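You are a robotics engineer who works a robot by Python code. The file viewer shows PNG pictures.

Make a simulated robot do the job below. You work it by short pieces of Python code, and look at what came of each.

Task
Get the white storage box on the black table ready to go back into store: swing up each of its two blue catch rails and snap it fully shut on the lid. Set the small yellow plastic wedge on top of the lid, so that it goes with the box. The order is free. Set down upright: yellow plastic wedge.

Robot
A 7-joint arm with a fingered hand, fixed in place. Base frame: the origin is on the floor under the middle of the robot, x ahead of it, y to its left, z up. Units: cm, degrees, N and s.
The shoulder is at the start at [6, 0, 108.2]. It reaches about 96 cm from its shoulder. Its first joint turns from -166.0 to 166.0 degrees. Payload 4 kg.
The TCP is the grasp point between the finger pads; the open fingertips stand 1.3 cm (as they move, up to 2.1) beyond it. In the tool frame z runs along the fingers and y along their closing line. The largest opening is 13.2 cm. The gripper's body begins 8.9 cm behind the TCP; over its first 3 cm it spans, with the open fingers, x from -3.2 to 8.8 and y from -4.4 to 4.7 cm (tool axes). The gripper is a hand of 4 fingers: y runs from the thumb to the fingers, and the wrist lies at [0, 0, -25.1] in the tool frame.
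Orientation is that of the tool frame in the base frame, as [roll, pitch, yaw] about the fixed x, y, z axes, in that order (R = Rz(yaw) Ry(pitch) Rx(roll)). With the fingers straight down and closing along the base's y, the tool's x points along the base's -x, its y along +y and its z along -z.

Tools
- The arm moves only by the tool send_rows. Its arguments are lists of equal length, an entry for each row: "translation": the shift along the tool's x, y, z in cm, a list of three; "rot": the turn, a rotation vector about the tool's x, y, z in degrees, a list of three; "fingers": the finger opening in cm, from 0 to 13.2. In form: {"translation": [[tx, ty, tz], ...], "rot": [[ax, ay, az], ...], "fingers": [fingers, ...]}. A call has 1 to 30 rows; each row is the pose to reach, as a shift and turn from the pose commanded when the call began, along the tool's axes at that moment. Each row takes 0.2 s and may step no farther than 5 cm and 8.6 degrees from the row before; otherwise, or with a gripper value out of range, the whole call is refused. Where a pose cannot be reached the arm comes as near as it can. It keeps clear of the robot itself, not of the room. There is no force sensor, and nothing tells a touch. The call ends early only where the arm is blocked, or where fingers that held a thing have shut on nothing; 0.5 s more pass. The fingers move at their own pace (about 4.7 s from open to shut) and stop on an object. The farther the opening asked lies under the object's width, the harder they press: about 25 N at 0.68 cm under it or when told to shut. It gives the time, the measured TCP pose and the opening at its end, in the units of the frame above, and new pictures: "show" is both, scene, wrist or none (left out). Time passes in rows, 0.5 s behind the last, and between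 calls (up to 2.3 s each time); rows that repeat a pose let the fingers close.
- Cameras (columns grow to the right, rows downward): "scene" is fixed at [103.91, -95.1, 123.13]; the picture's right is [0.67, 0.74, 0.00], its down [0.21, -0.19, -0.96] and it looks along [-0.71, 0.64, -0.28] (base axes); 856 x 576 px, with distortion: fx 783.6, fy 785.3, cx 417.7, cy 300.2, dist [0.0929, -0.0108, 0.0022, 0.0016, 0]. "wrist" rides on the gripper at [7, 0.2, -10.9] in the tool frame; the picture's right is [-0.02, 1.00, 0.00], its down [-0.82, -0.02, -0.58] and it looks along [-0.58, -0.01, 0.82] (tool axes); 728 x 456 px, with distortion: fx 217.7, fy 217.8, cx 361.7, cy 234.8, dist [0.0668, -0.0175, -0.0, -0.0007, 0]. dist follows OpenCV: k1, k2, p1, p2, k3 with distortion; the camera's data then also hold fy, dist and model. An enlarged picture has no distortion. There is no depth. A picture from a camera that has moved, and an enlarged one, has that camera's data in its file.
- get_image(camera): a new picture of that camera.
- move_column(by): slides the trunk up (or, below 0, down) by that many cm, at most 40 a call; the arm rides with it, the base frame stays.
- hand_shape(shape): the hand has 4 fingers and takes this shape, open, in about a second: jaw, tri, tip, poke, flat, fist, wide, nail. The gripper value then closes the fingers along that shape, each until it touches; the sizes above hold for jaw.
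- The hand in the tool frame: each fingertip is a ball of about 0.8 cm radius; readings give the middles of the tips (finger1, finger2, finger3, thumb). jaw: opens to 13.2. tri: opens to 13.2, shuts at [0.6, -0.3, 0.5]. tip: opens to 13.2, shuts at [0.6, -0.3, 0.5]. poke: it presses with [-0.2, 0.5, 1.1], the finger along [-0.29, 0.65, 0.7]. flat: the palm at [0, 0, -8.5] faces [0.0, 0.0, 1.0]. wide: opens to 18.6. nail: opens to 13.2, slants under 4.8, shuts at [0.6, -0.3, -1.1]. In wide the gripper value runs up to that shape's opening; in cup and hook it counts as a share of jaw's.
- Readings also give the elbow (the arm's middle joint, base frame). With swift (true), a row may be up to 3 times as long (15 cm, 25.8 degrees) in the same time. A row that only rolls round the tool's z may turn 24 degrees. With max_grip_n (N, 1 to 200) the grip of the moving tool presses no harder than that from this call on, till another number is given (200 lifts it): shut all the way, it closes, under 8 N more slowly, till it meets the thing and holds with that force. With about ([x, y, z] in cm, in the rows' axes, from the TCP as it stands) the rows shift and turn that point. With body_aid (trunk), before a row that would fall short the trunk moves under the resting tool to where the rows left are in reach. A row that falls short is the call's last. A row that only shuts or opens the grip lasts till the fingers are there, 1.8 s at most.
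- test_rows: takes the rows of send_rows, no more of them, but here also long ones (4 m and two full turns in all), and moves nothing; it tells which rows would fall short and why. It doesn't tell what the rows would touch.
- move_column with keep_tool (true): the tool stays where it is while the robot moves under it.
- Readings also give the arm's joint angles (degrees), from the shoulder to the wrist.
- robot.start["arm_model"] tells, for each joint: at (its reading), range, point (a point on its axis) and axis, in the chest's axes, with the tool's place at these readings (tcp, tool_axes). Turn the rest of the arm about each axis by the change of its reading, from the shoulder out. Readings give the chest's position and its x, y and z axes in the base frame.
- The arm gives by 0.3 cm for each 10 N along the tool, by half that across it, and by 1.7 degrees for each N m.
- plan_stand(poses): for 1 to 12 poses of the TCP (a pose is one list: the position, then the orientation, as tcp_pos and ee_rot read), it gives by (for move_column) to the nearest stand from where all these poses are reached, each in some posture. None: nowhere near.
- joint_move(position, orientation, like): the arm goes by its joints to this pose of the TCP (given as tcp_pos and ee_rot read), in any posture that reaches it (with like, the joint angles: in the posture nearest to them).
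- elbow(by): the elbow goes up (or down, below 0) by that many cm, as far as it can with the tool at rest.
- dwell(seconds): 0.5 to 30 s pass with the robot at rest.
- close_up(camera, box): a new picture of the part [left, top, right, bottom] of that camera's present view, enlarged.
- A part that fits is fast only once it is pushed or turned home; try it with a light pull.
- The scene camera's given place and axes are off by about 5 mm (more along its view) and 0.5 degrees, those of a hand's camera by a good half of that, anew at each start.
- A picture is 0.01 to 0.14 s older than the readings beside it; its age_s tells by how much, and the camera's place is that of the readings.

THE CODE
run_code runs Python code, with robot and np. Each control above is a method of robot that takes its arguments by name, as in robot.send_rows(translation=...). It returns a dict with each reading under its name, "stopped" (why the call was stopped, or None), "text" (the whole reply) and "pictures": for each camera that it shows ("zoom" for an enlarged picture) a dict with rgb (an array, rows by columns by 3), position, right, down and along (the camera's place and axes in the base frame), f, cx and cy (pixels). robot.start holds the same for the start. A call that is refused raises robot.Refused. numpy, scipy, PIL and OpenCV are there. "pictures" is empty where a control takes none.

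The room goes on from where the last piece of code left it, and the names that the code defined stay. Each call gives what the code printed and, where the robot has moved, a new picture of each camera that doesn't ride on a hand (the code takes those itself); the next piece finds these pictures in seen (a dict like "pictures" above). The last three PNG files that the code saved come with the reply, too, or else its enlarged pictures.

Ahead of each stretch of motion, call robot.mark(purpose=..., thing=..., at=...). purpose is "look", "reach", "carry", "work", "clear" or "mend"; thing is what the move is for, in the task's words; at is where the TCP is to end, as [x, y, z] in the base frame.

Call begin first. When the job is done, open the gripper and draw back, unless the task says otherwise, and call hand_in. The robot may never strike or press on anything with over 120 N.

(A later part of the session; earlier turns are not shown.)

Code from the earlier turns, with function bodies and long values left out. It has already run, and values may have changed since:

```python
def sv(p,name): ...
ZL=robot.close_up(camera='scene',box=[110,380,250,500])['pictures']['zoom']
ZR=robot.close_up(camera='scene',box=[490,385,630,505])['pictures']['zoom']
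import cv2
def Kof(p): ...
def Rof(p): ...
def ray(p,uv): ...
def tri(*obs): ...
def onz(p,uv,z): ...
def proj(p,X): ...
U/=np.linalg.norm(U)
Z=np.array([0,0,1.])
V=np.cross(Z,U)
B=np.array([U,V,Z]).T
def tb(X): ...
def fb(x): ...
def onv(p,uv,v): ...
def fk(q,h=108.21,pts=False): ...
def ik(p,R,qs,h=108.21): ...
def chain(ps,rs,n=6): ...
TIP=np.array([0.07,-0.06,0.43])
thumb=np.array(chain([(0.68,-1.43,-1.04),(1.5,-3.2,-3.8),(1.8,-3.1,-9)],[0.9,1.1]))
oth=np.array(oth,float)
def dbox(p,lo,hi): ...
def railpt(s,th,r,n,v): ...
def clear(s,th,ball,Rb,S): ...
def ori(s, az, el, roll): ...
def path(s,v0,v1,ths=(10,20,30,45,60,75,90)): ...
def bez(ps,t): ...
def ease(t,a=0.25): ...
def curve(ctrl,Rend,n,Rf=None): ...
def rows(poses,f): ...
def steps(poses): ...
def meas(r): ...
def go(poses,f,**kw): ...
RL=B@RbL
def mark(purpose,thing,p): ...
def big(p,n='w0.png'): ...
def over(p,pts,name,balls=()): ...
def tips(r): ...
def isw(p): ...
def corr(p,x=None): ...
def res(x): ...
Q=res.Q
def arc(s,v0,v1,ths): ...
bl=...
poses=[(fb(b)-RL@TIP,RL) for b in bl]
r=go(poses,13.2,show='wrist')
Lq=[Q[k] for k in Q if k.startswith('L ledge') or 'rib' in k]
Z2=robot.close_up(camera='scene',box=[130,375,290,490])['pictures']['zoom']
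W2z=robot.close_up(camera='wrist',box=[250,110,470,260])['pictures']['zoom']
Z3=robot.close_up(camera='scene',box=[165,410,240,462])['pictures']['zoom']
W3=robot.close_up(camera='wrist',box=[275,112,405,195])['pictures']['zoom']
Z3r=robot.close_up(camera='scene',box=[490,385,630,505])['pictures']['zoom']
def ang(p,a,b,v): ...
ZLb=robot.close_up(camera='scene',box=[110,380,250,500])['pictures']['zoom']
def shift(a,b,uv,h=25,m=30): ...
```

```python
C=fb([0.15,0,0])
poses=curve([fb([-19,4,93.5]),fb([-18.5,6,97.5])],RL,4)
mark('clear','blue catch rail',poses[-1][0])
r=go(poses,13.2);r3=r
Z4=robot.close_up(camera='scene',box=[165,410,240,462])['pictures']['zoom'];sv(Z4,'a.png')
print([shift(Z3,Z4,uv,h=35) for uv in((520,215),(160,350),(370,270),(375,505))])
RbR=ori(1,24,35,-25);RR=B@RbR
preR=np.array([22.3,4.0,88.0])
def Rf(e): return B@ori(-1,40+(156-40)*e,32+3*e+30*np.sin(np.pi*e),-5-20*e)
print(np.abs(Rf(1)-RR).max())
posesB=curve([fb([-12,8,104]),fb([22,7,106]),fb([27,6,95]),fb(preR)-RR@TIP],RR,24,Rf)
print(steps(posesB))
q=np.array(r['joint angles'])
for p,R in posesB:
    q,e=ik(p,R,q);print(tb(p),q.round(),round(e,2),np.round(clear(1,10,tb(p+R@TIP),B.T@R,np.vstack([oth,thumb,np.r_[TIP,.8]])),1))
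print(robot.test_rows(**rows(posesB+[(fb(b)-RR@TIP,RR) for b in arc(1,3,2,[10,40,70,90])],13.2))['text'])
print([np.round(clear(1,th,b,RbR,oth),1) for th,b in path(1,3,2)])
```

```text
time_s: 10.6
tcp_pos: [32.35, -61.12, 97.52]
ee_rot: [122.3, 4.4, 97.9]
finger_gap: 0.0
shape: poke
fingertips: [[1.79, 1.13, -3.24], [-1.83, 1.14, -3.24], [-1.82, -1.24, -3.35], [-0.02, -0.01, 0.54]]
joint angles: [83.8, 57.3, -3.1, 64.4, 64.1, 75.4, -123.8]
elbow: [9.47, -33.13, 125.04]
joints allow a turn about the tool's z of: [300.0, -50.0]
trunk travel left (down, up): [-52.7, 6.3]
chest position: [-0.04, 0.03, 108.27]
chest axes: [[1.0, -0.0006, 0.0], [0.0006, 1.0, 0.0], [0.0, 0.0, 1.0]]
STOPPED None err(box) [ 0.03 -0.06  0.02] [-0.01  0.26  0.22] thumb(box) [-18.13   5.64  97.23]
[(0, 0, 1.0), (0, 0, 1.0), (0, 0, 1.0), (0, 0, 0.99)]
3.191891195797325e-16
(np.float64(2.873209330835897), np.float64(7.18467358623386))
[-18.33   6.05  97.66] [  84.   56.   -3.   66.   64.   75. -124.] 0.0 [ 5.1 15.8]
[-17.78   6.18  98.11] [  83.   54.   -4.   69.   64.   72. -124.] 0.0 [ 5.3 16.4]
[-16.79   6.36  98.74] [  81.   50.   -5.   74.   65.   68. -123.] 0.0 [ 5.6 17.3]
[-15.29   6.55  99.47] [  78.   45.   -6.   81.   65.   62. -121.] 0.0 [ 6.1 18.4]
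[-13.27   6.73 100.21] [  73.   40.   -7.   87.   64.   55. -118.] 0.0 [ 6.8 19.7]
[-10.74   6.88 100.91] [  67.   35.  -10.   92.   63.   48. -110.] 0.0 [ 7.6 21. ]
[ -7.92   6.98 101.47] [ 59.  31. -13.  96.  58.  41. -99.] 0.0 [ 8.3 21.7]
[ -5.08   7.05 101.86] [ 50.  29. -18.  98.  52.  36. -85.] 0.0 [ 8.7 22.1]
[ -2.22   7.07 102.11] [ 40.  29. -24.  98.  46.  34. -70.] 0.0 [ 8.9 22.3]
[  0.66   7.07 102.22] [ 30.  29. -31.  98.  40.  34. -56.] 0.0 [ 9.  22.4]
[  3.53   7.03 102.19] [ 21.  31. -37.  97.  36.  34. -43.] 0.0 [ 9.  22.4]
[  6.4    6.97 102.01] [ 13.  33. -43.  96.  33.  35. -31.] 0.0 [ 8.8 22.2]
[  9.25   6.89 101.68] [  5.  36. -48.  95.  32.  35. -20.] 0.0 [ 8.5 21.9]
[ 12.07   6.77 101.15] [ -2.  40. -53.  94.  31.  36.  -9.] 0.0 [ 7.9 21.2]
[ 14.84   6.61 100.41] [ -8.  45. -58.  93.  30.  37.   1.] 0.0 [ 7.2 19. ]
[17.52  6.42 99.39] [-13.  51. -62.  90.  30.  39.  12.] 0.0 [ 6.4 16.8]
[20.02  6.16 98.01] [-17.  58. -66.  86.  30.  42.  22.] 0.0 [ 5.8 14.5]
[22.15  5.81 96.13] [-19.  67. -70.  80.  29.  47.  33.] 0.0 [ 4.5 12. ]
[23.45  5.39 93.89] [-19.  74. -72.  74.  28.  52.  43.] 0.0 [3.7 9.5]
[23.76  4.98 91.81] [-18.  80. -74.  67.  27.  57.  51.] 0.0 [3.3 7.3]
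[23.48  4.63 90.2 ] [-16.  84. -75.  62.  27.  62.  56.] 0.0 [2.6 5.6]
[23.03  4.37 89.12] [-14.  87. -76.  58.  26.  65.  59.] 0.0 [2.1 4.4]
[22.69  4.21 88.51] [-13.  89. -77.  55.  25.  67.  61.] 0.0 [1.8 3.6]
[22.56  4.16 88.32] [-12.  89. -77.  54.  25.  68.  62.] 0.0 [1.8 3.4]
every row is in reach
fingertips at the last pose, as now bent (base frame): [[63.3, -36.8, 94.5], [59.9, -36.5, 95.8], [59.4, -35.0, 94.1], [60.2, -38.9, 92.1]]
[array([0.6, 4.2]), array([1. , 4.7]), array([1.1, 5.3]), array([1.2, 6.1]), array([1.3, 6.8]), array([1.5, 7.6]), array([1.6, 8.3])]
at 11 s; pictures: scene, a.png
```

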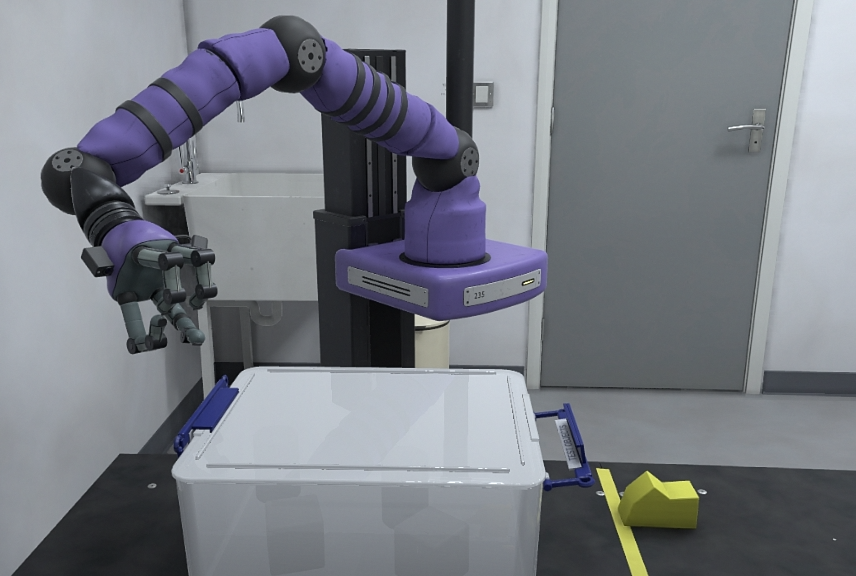

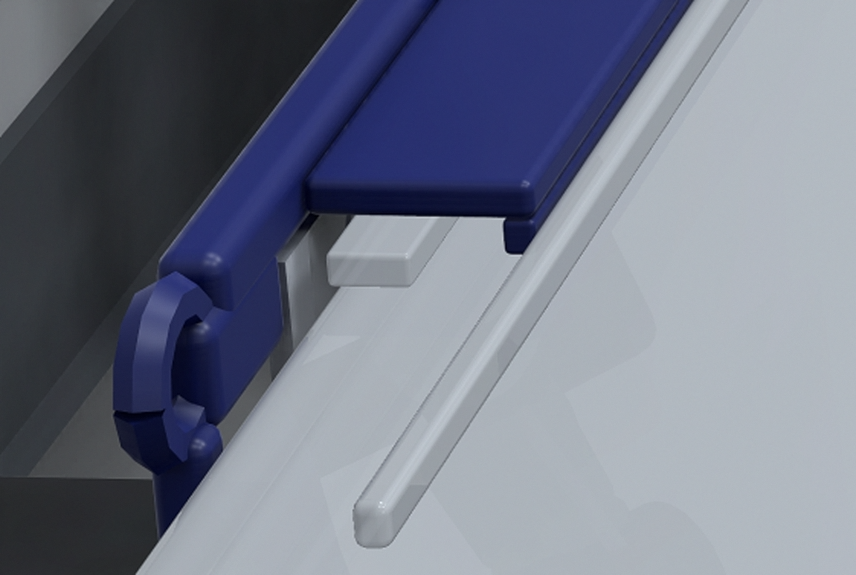

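```python
mark('reach','blue catch rail',posesB[-1][0])
r=go(posesB,13.2,show='wrist');r4=r;W4=r['pictures']['wrist'];big(W4)
Rq=[Q[k]+0.15*U for k in Q if k.startswith('R ')]
Z5=robot.close_up(camera='scene',box=[510,375,700,505])['pictures']['zoom'];over(corr(Z5),Rq,'a.png',tips(r))
W4z=robot.close_up(camera='wrist',box=[290,130,530,320])['pictures']['zoom'];over(corr(W4z),Rq,'b.png',tips(r))
```

```text
time_s: 16.5
tcp_pos: [62.61, -33.32, 88.32]
ee_rot: [127.8, 20.2, -6.1]
finger_gap: 0.0
shape: poke
fingertips: [[1.79, 1.13, -3.24], [-1.86, 1.13, -3.22], [-1.82, -1.24, -3.35], [0.02, 0.03, 0.53]]
joint angles: [-12.1, 87.8, -74.2, 54.2, 22.3, 67.5, 63.4]
elbow: [43.04, 4.26, 108.54]
joints allow a turn about the tool's z of: [120.0, -260.0]
trunk travel left (down, up): [-52.7, 6.3]
chest position: [-0.03, 0.04, 108.26]
chest axes: [[1.0, -0.0001, -0.0002], [0.0001, 1.0, 0.0], [0.0002, 0.0, 1.0]]
STOPPED None err(box) [0.03 0.04 0.  ] [ 0.02 -0.11 -0.12] thumb(box) [22.19  3.99 88.03]
at 17 s; pictures: scene, w0.png, a.png, b.png
```

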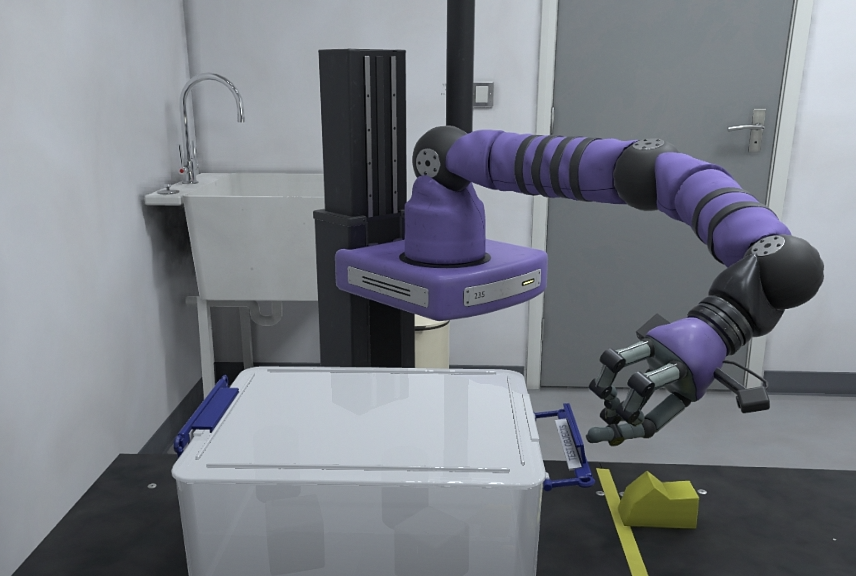

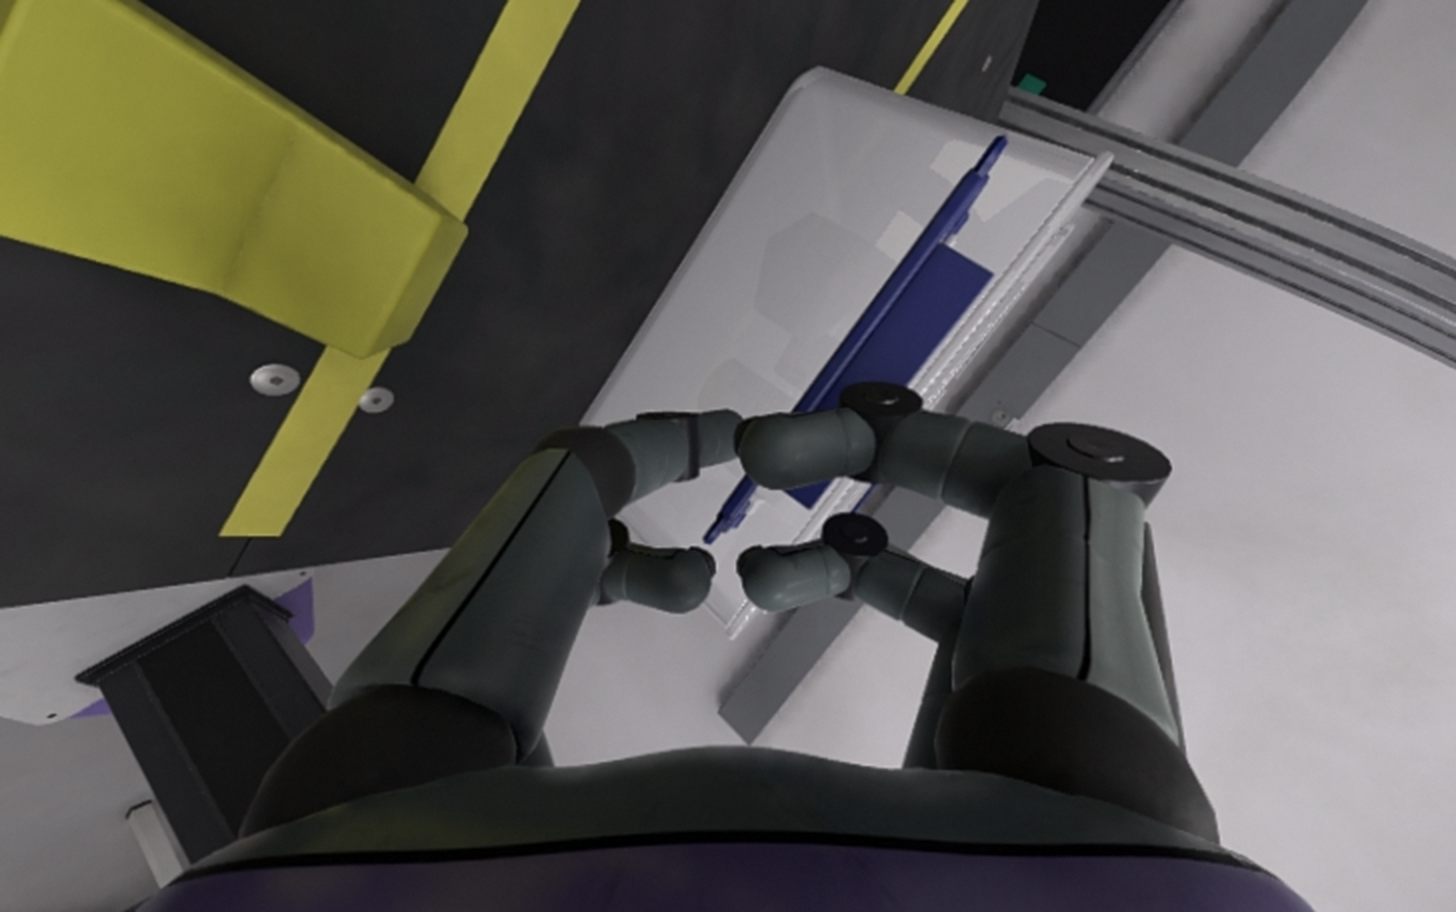

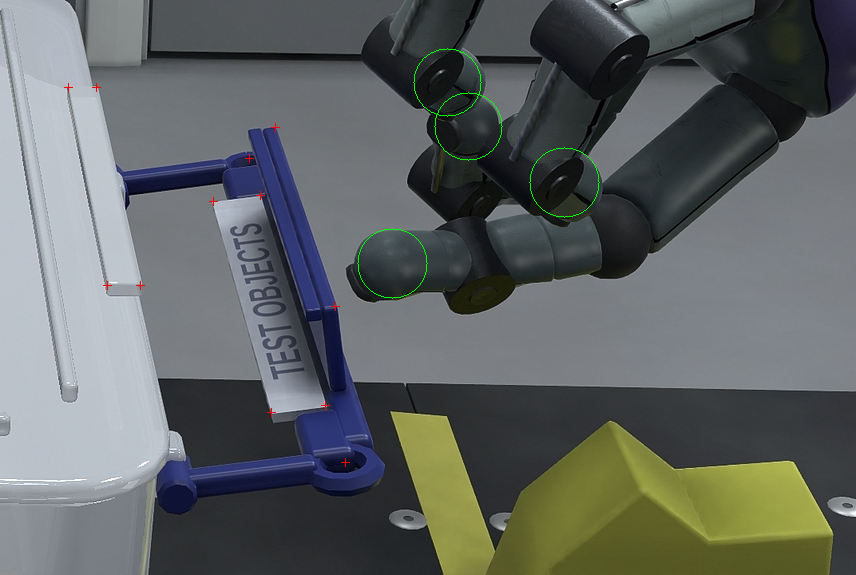

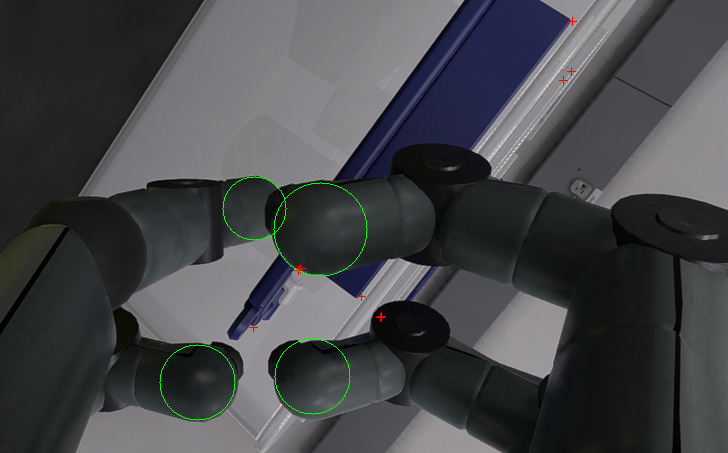

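```python
bl=[np.array([21.9,3.7,87.9]),np.array([21.0,3.4,87.8]),np.array([20.25,3.1,87.9])]+arc(1,3,2,[14,25,36,47,58,68,76,82,86.5,89])
poses=[(fb(b)-RR@TIP,RR) for b in bl]
mark('work','blue catch rail',poses[-1][0])
r=go(poses,13.2,show='wrist');r5=r;W5=r['pictures']['wrist'];big(W5)
Z6=robot.close_up(camera='scene',box=[490,385,630,505])['pictures']['zoom'];over(corr(Z6),[],'a.png',tips(r)[3:])
Z7=robot.close_up(camera='scene',box=[500,410,590,495])['pictures']['zoom'];sv(Z7,'b.png')
print([shift(Z3r,Z6,uv) for uv in((250,375),(180,410),(618,514))])
```

```text
time_s: 19.4
tcp_pos: [60.37, -38.54, 92.53]
ee_rot: [127.8, 20.2, -6.1]
finger_gap: 0.0
shape: poke
fingertips: [[1.79, 1.13, -3.24], [-1.86, 1.13, -3.22], [-1.82, -1.24, -3.35], [-0.01, -0.11, 0.6]]
joint angles: [-9.3, 84.1, -76.0, 58.4, 22.5, 63.6, 56.8]
elbow: [43.05, 2.56, 111.24]
joints allow a turn about the tool's z of: [130.0, -260.0]
trunk travel left (down, up): [-52.7, 6.3]
chest position: [-0.02, 0.05, 108.24]
chest axes: [[1.0, -0.0001, -0.0004], [0.0001, 1.0, -0.0001], [0.0004, 0.0001, 1.0]]
STOPPED None err(box) [-0.11 -0.07  0.08] [ 0.02 -0.11 -0.12] thumb(box) [16.89  1.96 92.11]
[(-19, 0, 0.89), (-19, 1, 0.86), (0, 0, 1.0)]
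at 19 s; pictures: scene, w0.png, a.png, b.png
```

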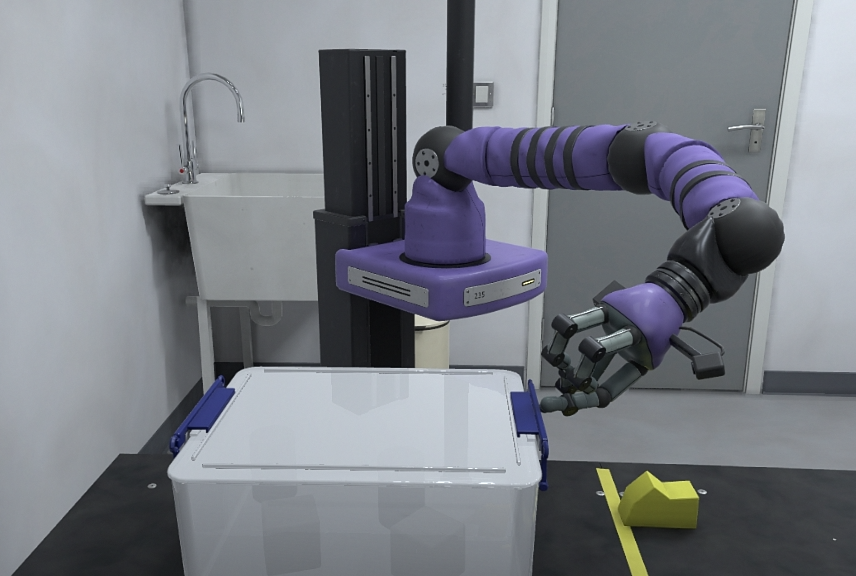

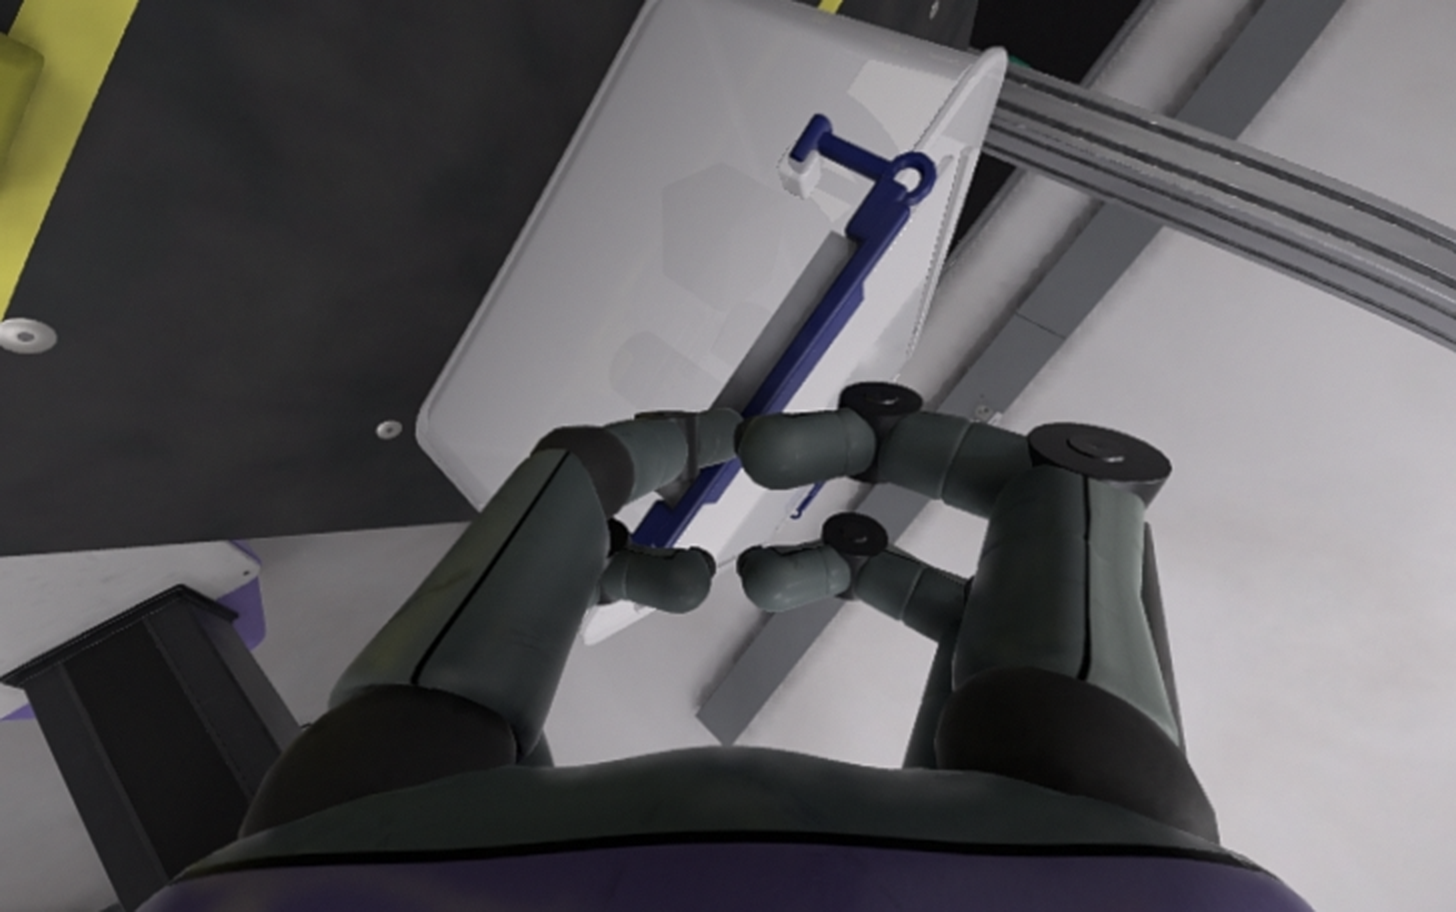

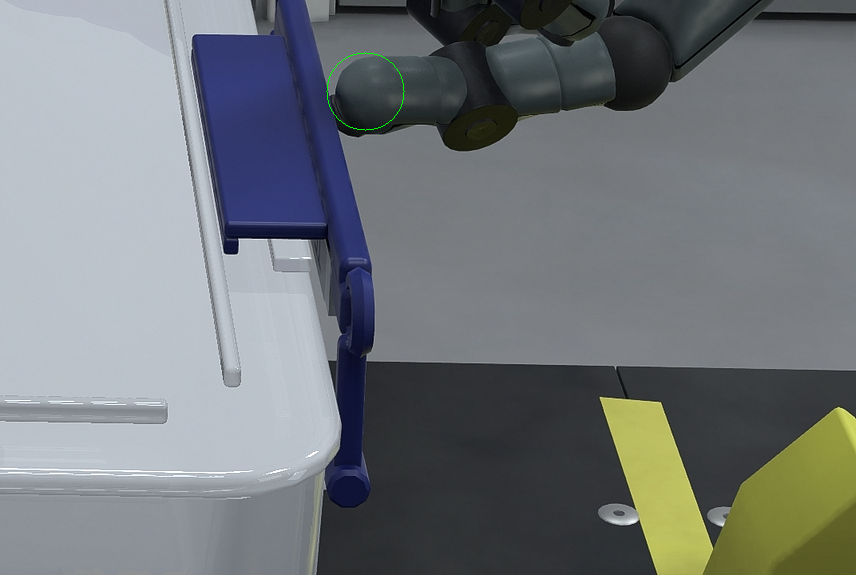

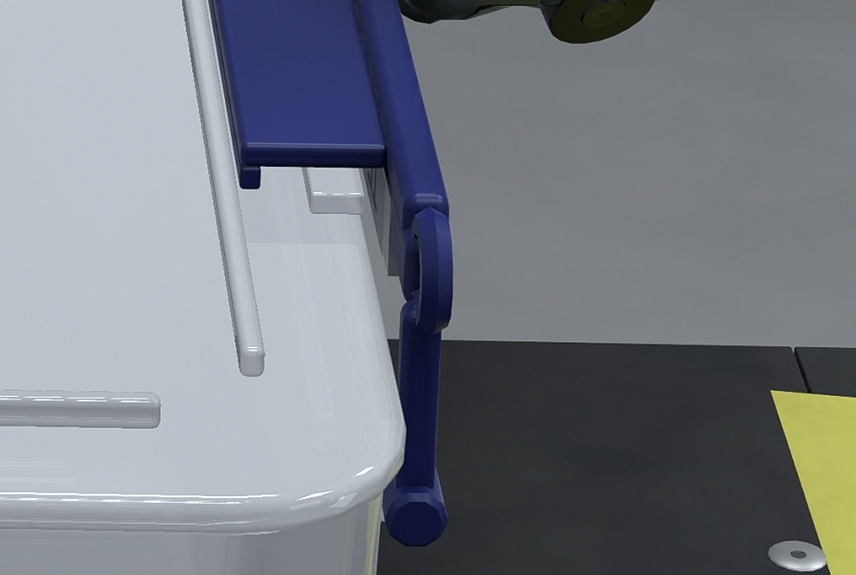

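```python
a1=ang(Z7,(262,165),(384,167),-4.5);a2=ang(Z7,(416,480),(420,330),-7.4);print(a1,a2,ang(Z7,(0,425),(155,428),-10.8))
assert abs(a1[2])<2
C=fb([-0.33,0,0])
print({k:tb(Q[k]) for k in Q if k.startswith('w ')})
RW=np.array([U,-V,-Z]).T
wc=(Q['w toe far']+Q['w toe near'])/2+3.7*U;wc[2]=0
print(tb(wc))
poses=curve([fb([22,3,94]),wc+[0,0,93]],RW,13);print(steps(poses))
print(robot.test_rows(**rows(poses+[(wc+[0,0,80.8],RW),(wc+[0,0,98],RW),(fb([1.5,2.5,98]),RW),(fb([1.5,2.5,94]),RW)],13.2))['text'])
print([np.round(clear(1,90,tb(p+R@TIP),B.T@R,np.vstack([oth,thumb]))[0],1) for p,R in poses])
```

```text
(array([13.87, -4.5 , 91.96]), array([15.46, -4.5 , 91.96]), np.float64(0.1)) (array([15.69, -7.4 , 89.  ]), array([15.65, -7.4 , 91.11]), np.float64(91.0)) (array([ 10.25, -10.8 ,  91.5 ]), array([ 12.11, -10.8 ,  91.5 ]), np.float64(0.0))
{'w peak far': array([28.39,  6.63, 82.78]), 'w peak near': array([28.41,  3.33, 82.77]), 'w end top far': array([32.73,  6.59, 81.83]), 'w end top near': array([32.77,  3.36, 81.79]), 'w valley far': array([29.96,  6.56, 81.57]), 'w valley near': array([29.97,  3.33, 81.56]), 'w toe far': array([25.67,  6.64, 78.32]), 'w toe near': array([25.69,  3.36, 78.34])}
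[29.38  5.    0.  ]
(np.float64(1.240094207065704), np.float64(6.93641920972479))
every row is in reach
fingertips at the last pose, as now bent (base frame): [[50.7, -49.2, 97.3], [48.3, -51.8, 97.3], [46.6, -50.1, 97.3], [48.6, -49.6, 93.4]]
[np.float64(2.2), np.float64(2.6), np.float64(3.3), np.float64(4.3), np.float64(5.2), np.float64(6.0), np.float64(6.7), np.float64(7.4), np.float64(8.3), np.float64(9.2), np.float64(9.9), np.float64(10.4), np.float64(10.6)]
at 19 s; pictures: scene
```

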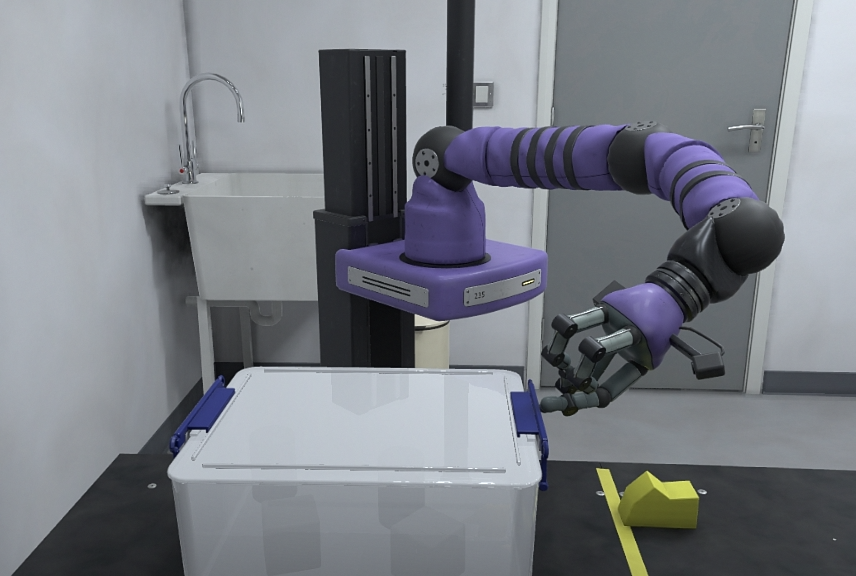

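```python
poses=curve([fb([23,3,94]),wc+[0,0,90]],RW,13)
mark('reach','yellow plastic wedge',poses[-1][0])
r=go(poses,13.2)
r=robot.hand_shape(shape='jaw');print(r['text']);r6=r
Z8=robot.close_up(camera='scene',box=[500,410,590,495])['pictures']['zoom'];sv(Z8,'a.png')
print([shift(Z7,Z8,uv,h=35) for uv in((255,165),(430,215),(250,360),(416,515))])
Wq=[Q[k] for k in Q if k.startswith('w ')]
W6=robot.close_up(camera='wrist',box=[260,100,470,260])['pictures']['zoom'];over(corr(W6),Wq,'b.png')
```

```text
time_s: 22.4
tcp_pos: [66.58, -28.29, 90.06]
ee_rot: [179.9, 0.0, 45.3]
finger_gap: 0.0
shape: poke
fingertips: [[1.79, 1.13, -3.24], [-1.86, 1.13, -3.22], [-1.82, -1.24, -3.35], [0.0, 0.02, 0.64]]
joint angles: [10.6, 66.9, -41.0, 46.8, 38.4, 76.3, 4.8]
elbow: [40.22, -8.97, 120.28]
joints allow a turn about the tool's z of: [170.0, -190.0]
trunk travel left (down, up): [-52.7, 6.3]
chest position: [-0.04, 0.05, 108.27]
chest axes: [[1.0, -0.0001, -0.0001], [0.0001, 1.0, -0.0001], [0.0001, 0.0001, 1.0]]
STOPPED None err(box) [-0.1  -0.05  0.06] [-0.1  -0.    0.29] thumb(box) [29.28  4.92 89.42]
time_s: 23.3
tcp_pos: [66.59, -28.31, 90.05]
ee_rot: [179.9, 0.0, 45.2]
finger_gap: 13.06
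shape: jaw
fingertips: [[1.74, 7.15, 0.62], [-1.77, 7.18, 0.61], [-1.8, -7.15, 0.54], [1.69, -7.3, 0.6]]
joint angles: [10.6, 66.9, -41.0, 46.8, 38.4, 76.2, 4.8]
elbow: [40.22, -8.97, 120.28]
trunk travel left (down, up): [-52.7, 6.3]
chest position: [-0.03, 0.04, 108.27]
chest axes: [[1.0, -0.0001, -0.0002], [0.0001, 1.0, 0.0], [0.0002, 0.0, 1.0]]
[(-1, 0, 0.99), (-1, 0, 0.98), (-1, -1, 0.94), (-1, 0, 0.97)]
at 23 s; pictures: scene, a.png, b.png
```

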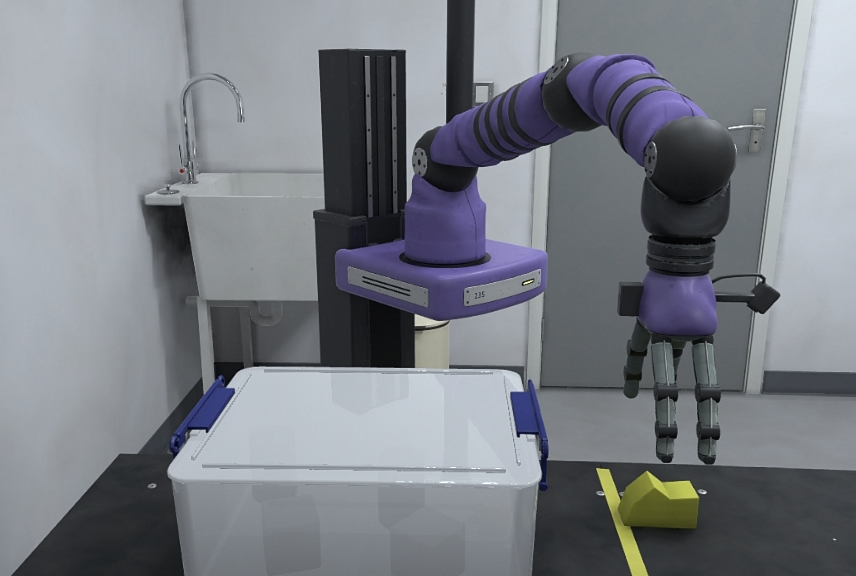

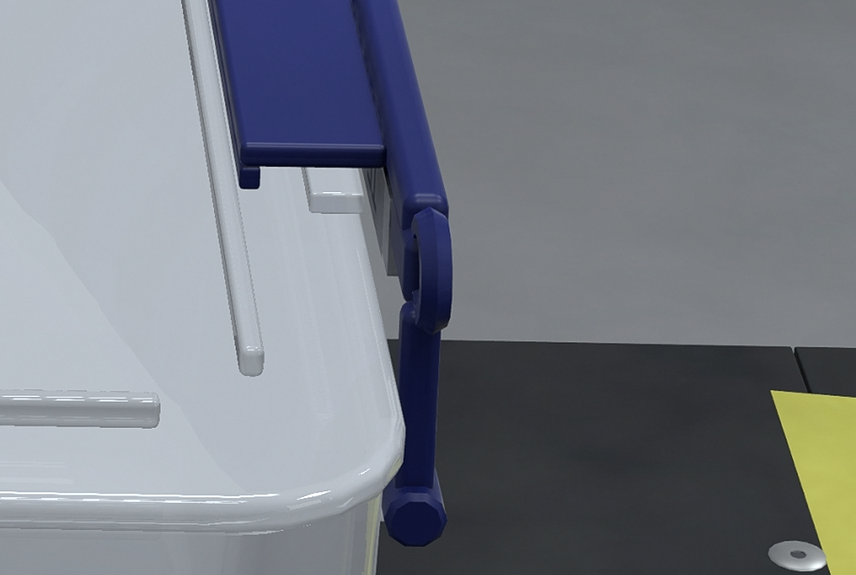

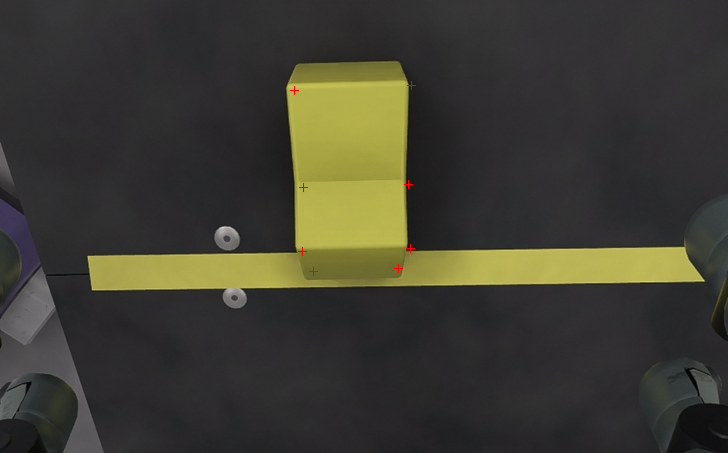

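```python
g=wc+0.1*V+0.05*U+[0,0,80.9]
poses=curve([g],RW,13)
mark('reach','yellow plastic wedge',g)
f=list(np.linspace(12.5,5.0,13))+[2.0]
r=go(poses+[poses[-1]],f,max_grip_n=15,show='wrist');r7=r;big(r['pictures']['wrist'])
Z9=robot.close_up(camera='scene',box=[590,450,730,545])['pictures']['zoom'];sv(Z9,'a.png')
```

```text
time_s: 27.2
tcp_pos: [66.55, -28.07, 80.9]
ee_rot: [179.9, 0.0, 45.2]
finger_gap: 3.15
shape: jaw
fingertips: [[1.81, 2.18, 0.47], [-1.89, 2.26, 0.59], [-1.8, -2.13, 0.57], [1.84, -2.2, 0.43]]
joint angles: [10.8, 73.1, -37.8, 49.5, 39.5, 67.3, 3.7]
elbow: [41.36, -8.82, 116.29]
joints allow a turn about the tool's z of: [170.0, -200.0]
trunk travel left (down, up): [-52.7, 6.3]
chest position: [-0.03, 0.04, 108.26]
chest axes: [[1.0, -0.0001, -0.0002], [0.0001, 1.0, 0.0], [0.0002, 0.0, 1.0]]
STOPPED None err(box) [-0.02  0.02  0.  ] [-0.1  -0.    0.19] thumb(box) [31.25  7.33 80.47]
at 27 s; pictures: scene, w0.png, a.png
```

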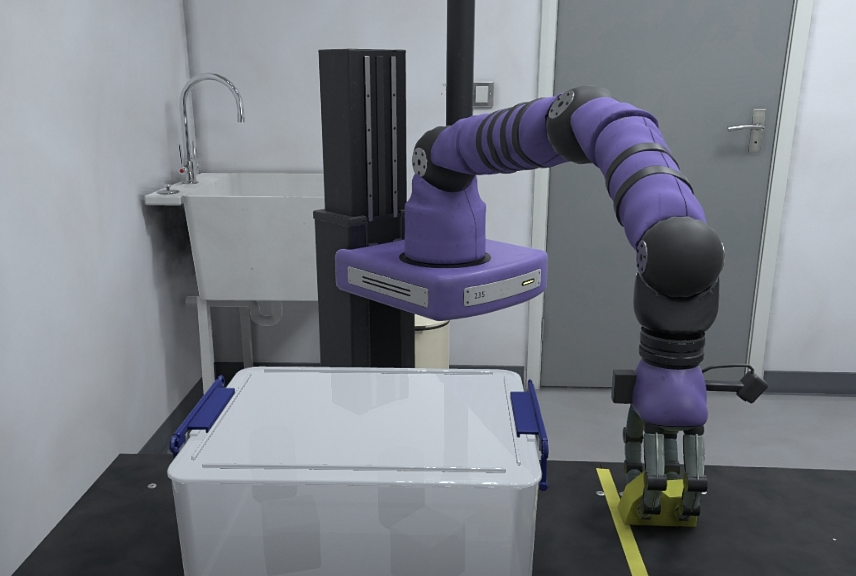

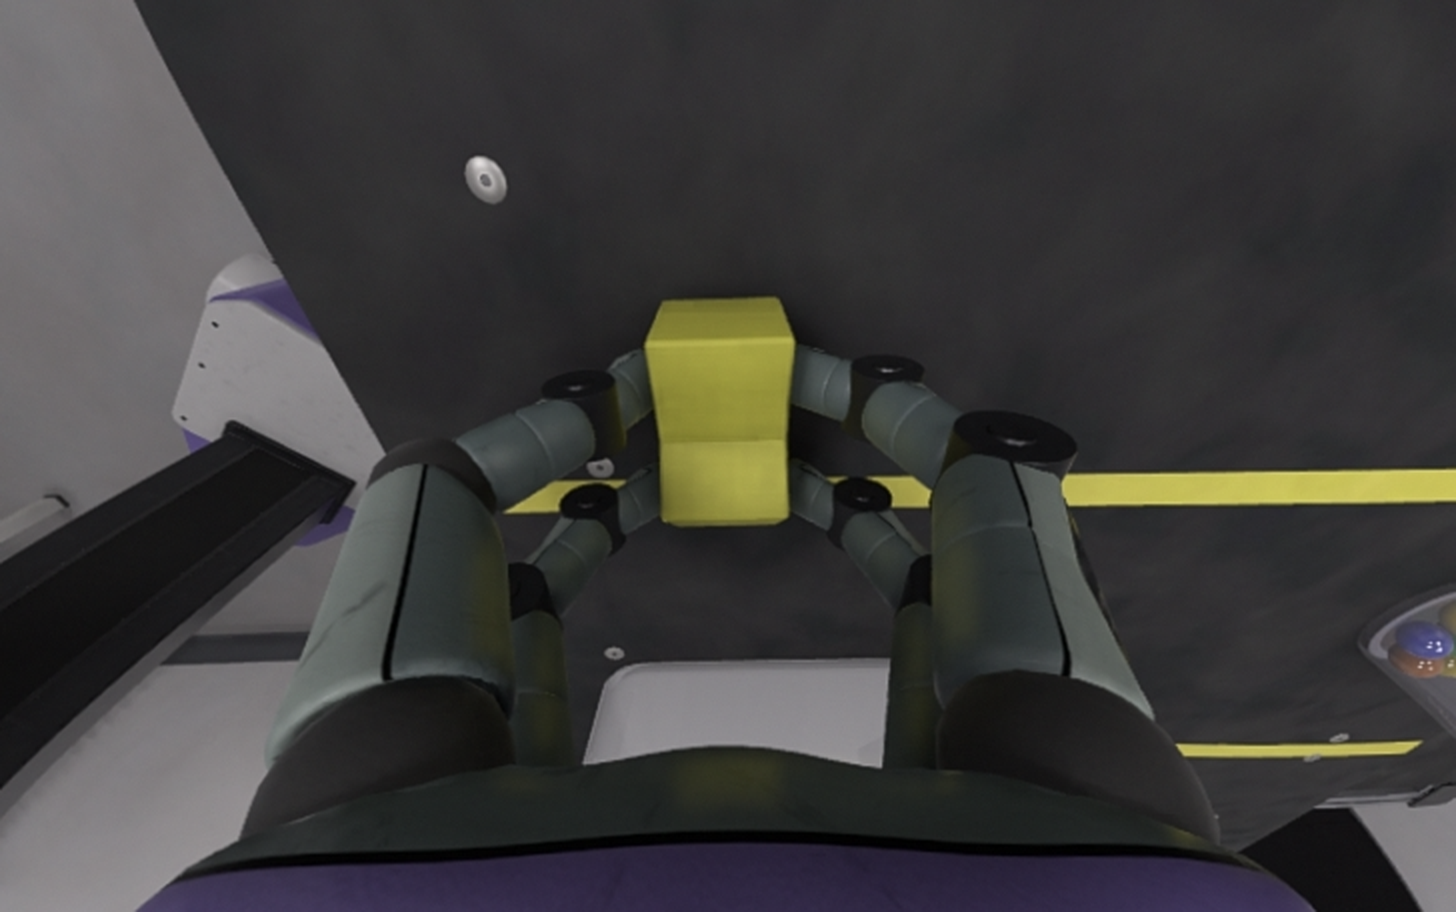

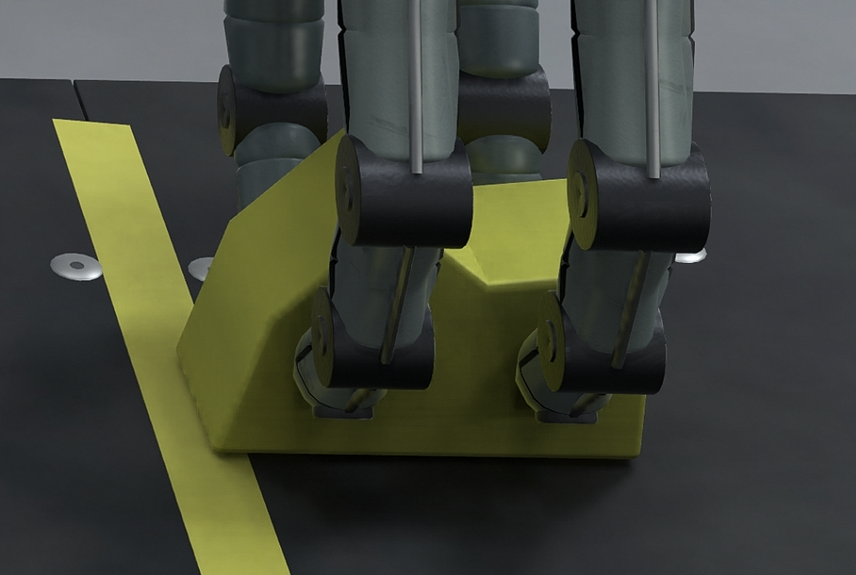

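```python
pl=fb([1.0,2.5,94.1])
poses=curve([fb([29.6,5.1,98]),fb([27,5,104]),fb([2,2.7,100]),fb([1,2.5,99]),pl+[0,0,.25]],RW,19)+[(pl,RW)]
print(steps(poses));print(np.array([tb(p) for p,_ in poses]))
assert all(tb(p)[2]>97.3 for p,_ in poses if 9<tb(p)[0]<22)
t=robot.test_rows(**rows(poses,2.0))['text'];print(t);assert t.startswith('every row')
mark('carry','yellow plastic wedge',pl)
r=go(poses,2.0,show='wrist');r8=r;big(r['pictures']['wrist'])
Z10=robot.close_up(camera='scene',box=[310,335,450,430])['pictures']['zoom'];sv(Z10,'a.png')
```

```text
(np.float64(3.1270103123991433), np.float64(1.2389912415579433e-32))
[[ 29.44   5.1   81.23]
 [ 29.44   5.1   82.22]
 [ 29.42   5.1   83.86]
 [ 29.31   5.09  86.17]
 [ 28.96   5.06  89.09]
 [ 28.15   5.    92.1 ]
 [ 26.69   4.88  94.86]
 [ 24.51   4.69  97.07]
 [ 21.79   4.46  98.59]
 [ 18.81   4.19  99.49]
 [ 15.73   3.92  99.94]
 [ 12.62   3.63 100.04]
 [  9.51   3.34  99.84]
 [  6.44   3.05  99.32]
 [  3.66   2.78  98.42]
 [  1.78   2.59  97.13]
 [  1.09   2.51  95.66]
 [  1.     2.5   94.68]
 [  1.     2.5   94.35]
 [  1.     2.5   94.1 ]]
every row is in reach
fingertips at the last pose, as now bent (base frame): [[51.2, -50.3, 93.6], [48.6, -52.9, 93.6], [45.5, -49.7, 93.6], [48.1, -47.2, 93.7]]
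time_s: 31.6
tcp_pos: [48.41, -50.03, 93.97]
ee_rot: [179.9, 0.0, 45.2]
finger_gap: 3.16
shape: jaw
fingertips: [[1.81, 2.18, 0.47], [-1.89, 2.26, 0.59], [-1.82, -2.23, 0.35], [1.84, -2.2, 0.43]]
joint angles: [34.1, 61.7, -41.2, 50.6, 36.4, 77.9, -20.6]
elbow: [32.44, -21.09, 123.43]
joints allow a turn about the tool's z of: [200.0, -170.0]
trunk travel left (down, up): [-52.7, 6.3]
chest position: [-0.01, -0.1, 108.27]
chest axes: [[1.0, -0.0001, -0.0002], [0.0001, 1.0, 0.0001], [0.0002, -0.0001, 1.0]]
STOPPED None err(box) [ 0.06 -0.07 -0.13] [-0.1  -0.    0.19] thumb(box) [ 2.89  4.63 93.54]
at 32 s; pictures: scene, w0.png, a.png
```

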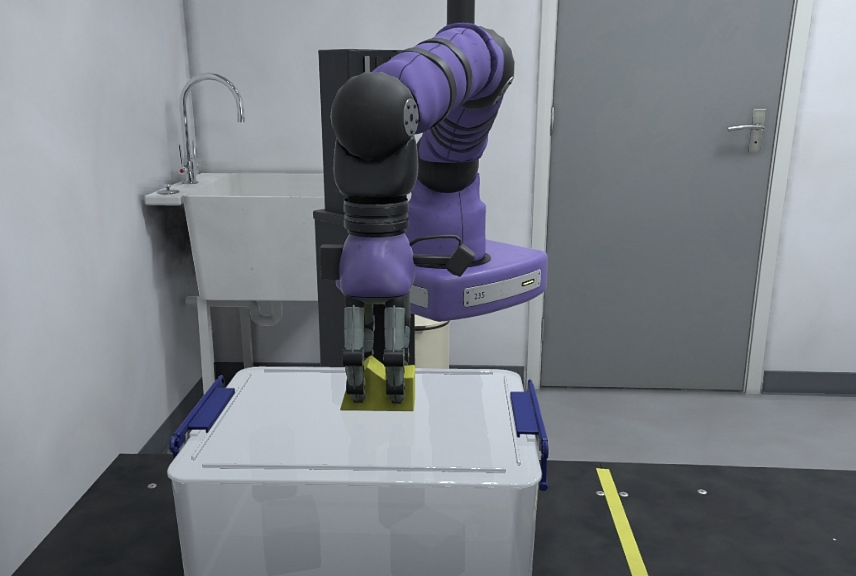

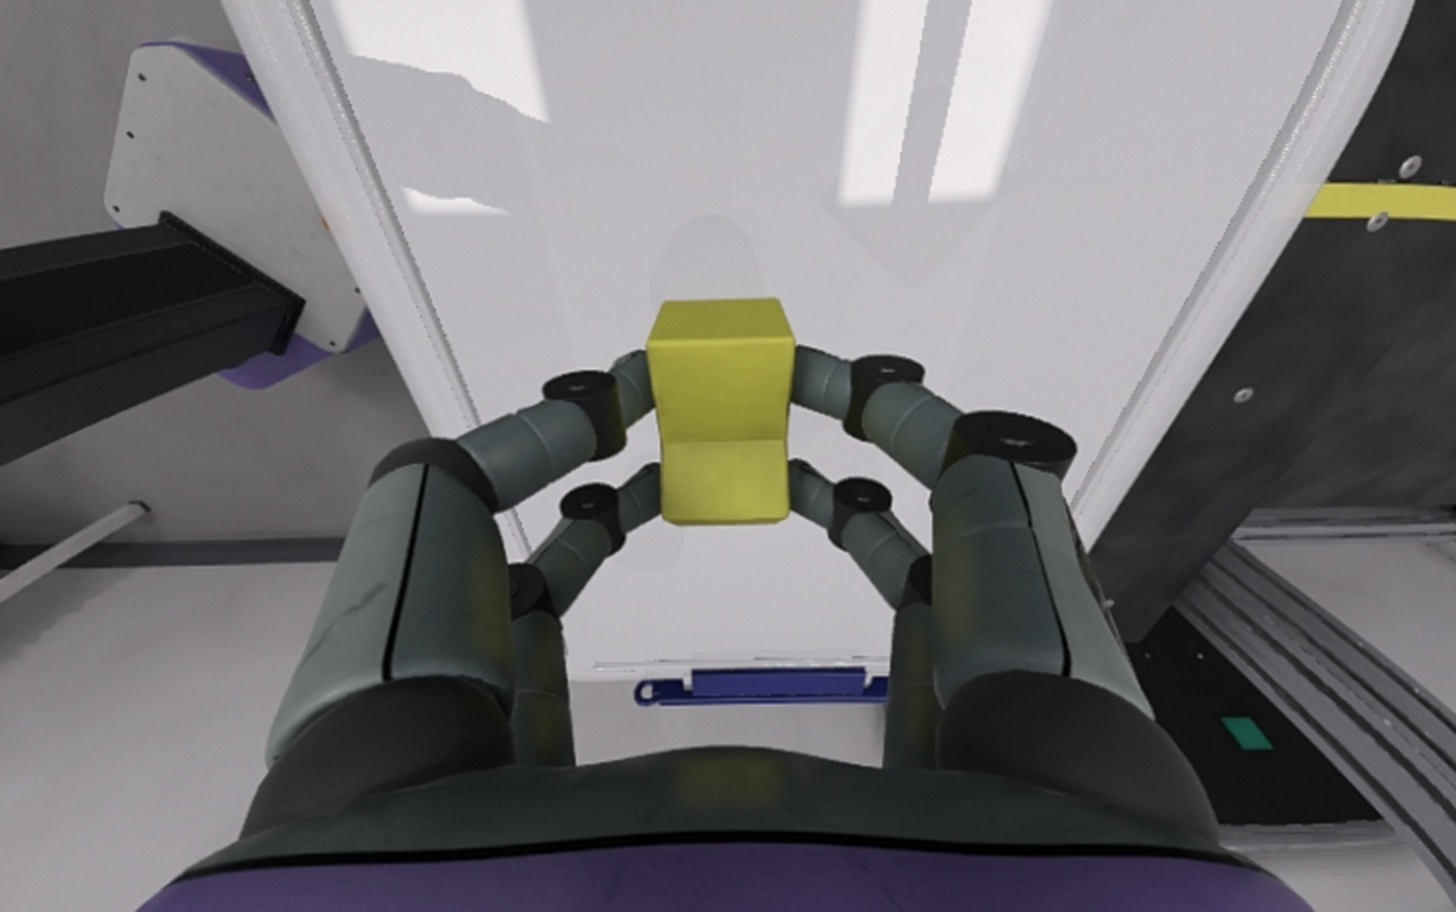

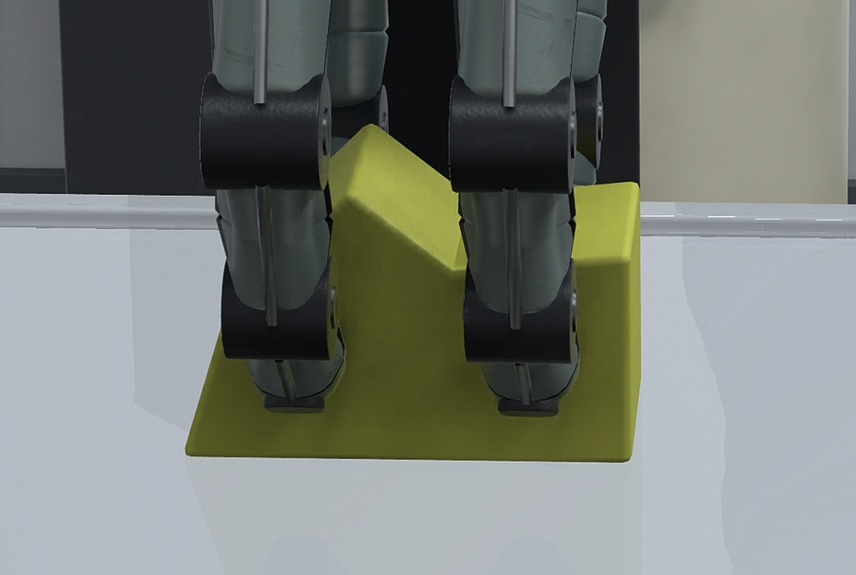

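```python
a=ang(Z10,(188,456),(628,462),0.8);print(a);assert abs(a[0][2]-91.5)<0.3
end=fb([1.5,9,106])
mark('clear','yellow plastic wedge',end)
up=curve([fb([1,2.5,101]),end],RW,8)
r=go([(pl,RW)]+up,[6.5]+list(np.linspace(7,10.5,8)))
Za=robot.close_up(camera='scene',box=[310,335,450,430])['pictures']['zoom'];sv(Za,'a.png')
Zb=robot.close_up(camera='scene',box=[160,410,235,462])['pictures']['zoom'];sv(Zb,'b.png')
Zc=robot.close_up(camera='scene',box=[500,410,590,495])['pictures']['zoom'];sv(Zc,'c.png')
```

```text
(array([-2.71,  0.8 , 91.55]), array([ 4.33,  0.8 , 91.57]), np.float64(0.2))
time_s: 34.9
tcp_pos: [44.13, -45.14, 105.94]
ee_rot: [179.9, 0.0, 45.2]
finger_gap: 10.27
shape: jaw
fingertips: [[1.84, 5.98, 0.59], [-1.8, 6.01, 0.57], [-1.78, -6.0, 0.51], [1.76, -6.01, 0.47]]
joint angles: [26.5, 45.3, -47.1, 64.2, 31.7, 82.4, -23.3]
elbow: [29.96, -15.27, 132.52]
joints allow a turn about the tool's z of: [210.0, -170.0]
trunk travel left (down, up): [-52.7, 6.3]
chest position: [-0.01, -0.1, 108.26]
chest axes: [[1.0, -0.0001, -0.0002], [0.0001, 1.0, 0.0001], [0.0002, -0.0002, 1.0]]
STOPPED None err(box) [-0.01 -0.09 -0.06] [-0.1  -0.    0.19] thumb(box) [  3.23  14.92 105.46]
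at 35 s; pictures: scene, a.png, b.png, c.png
```

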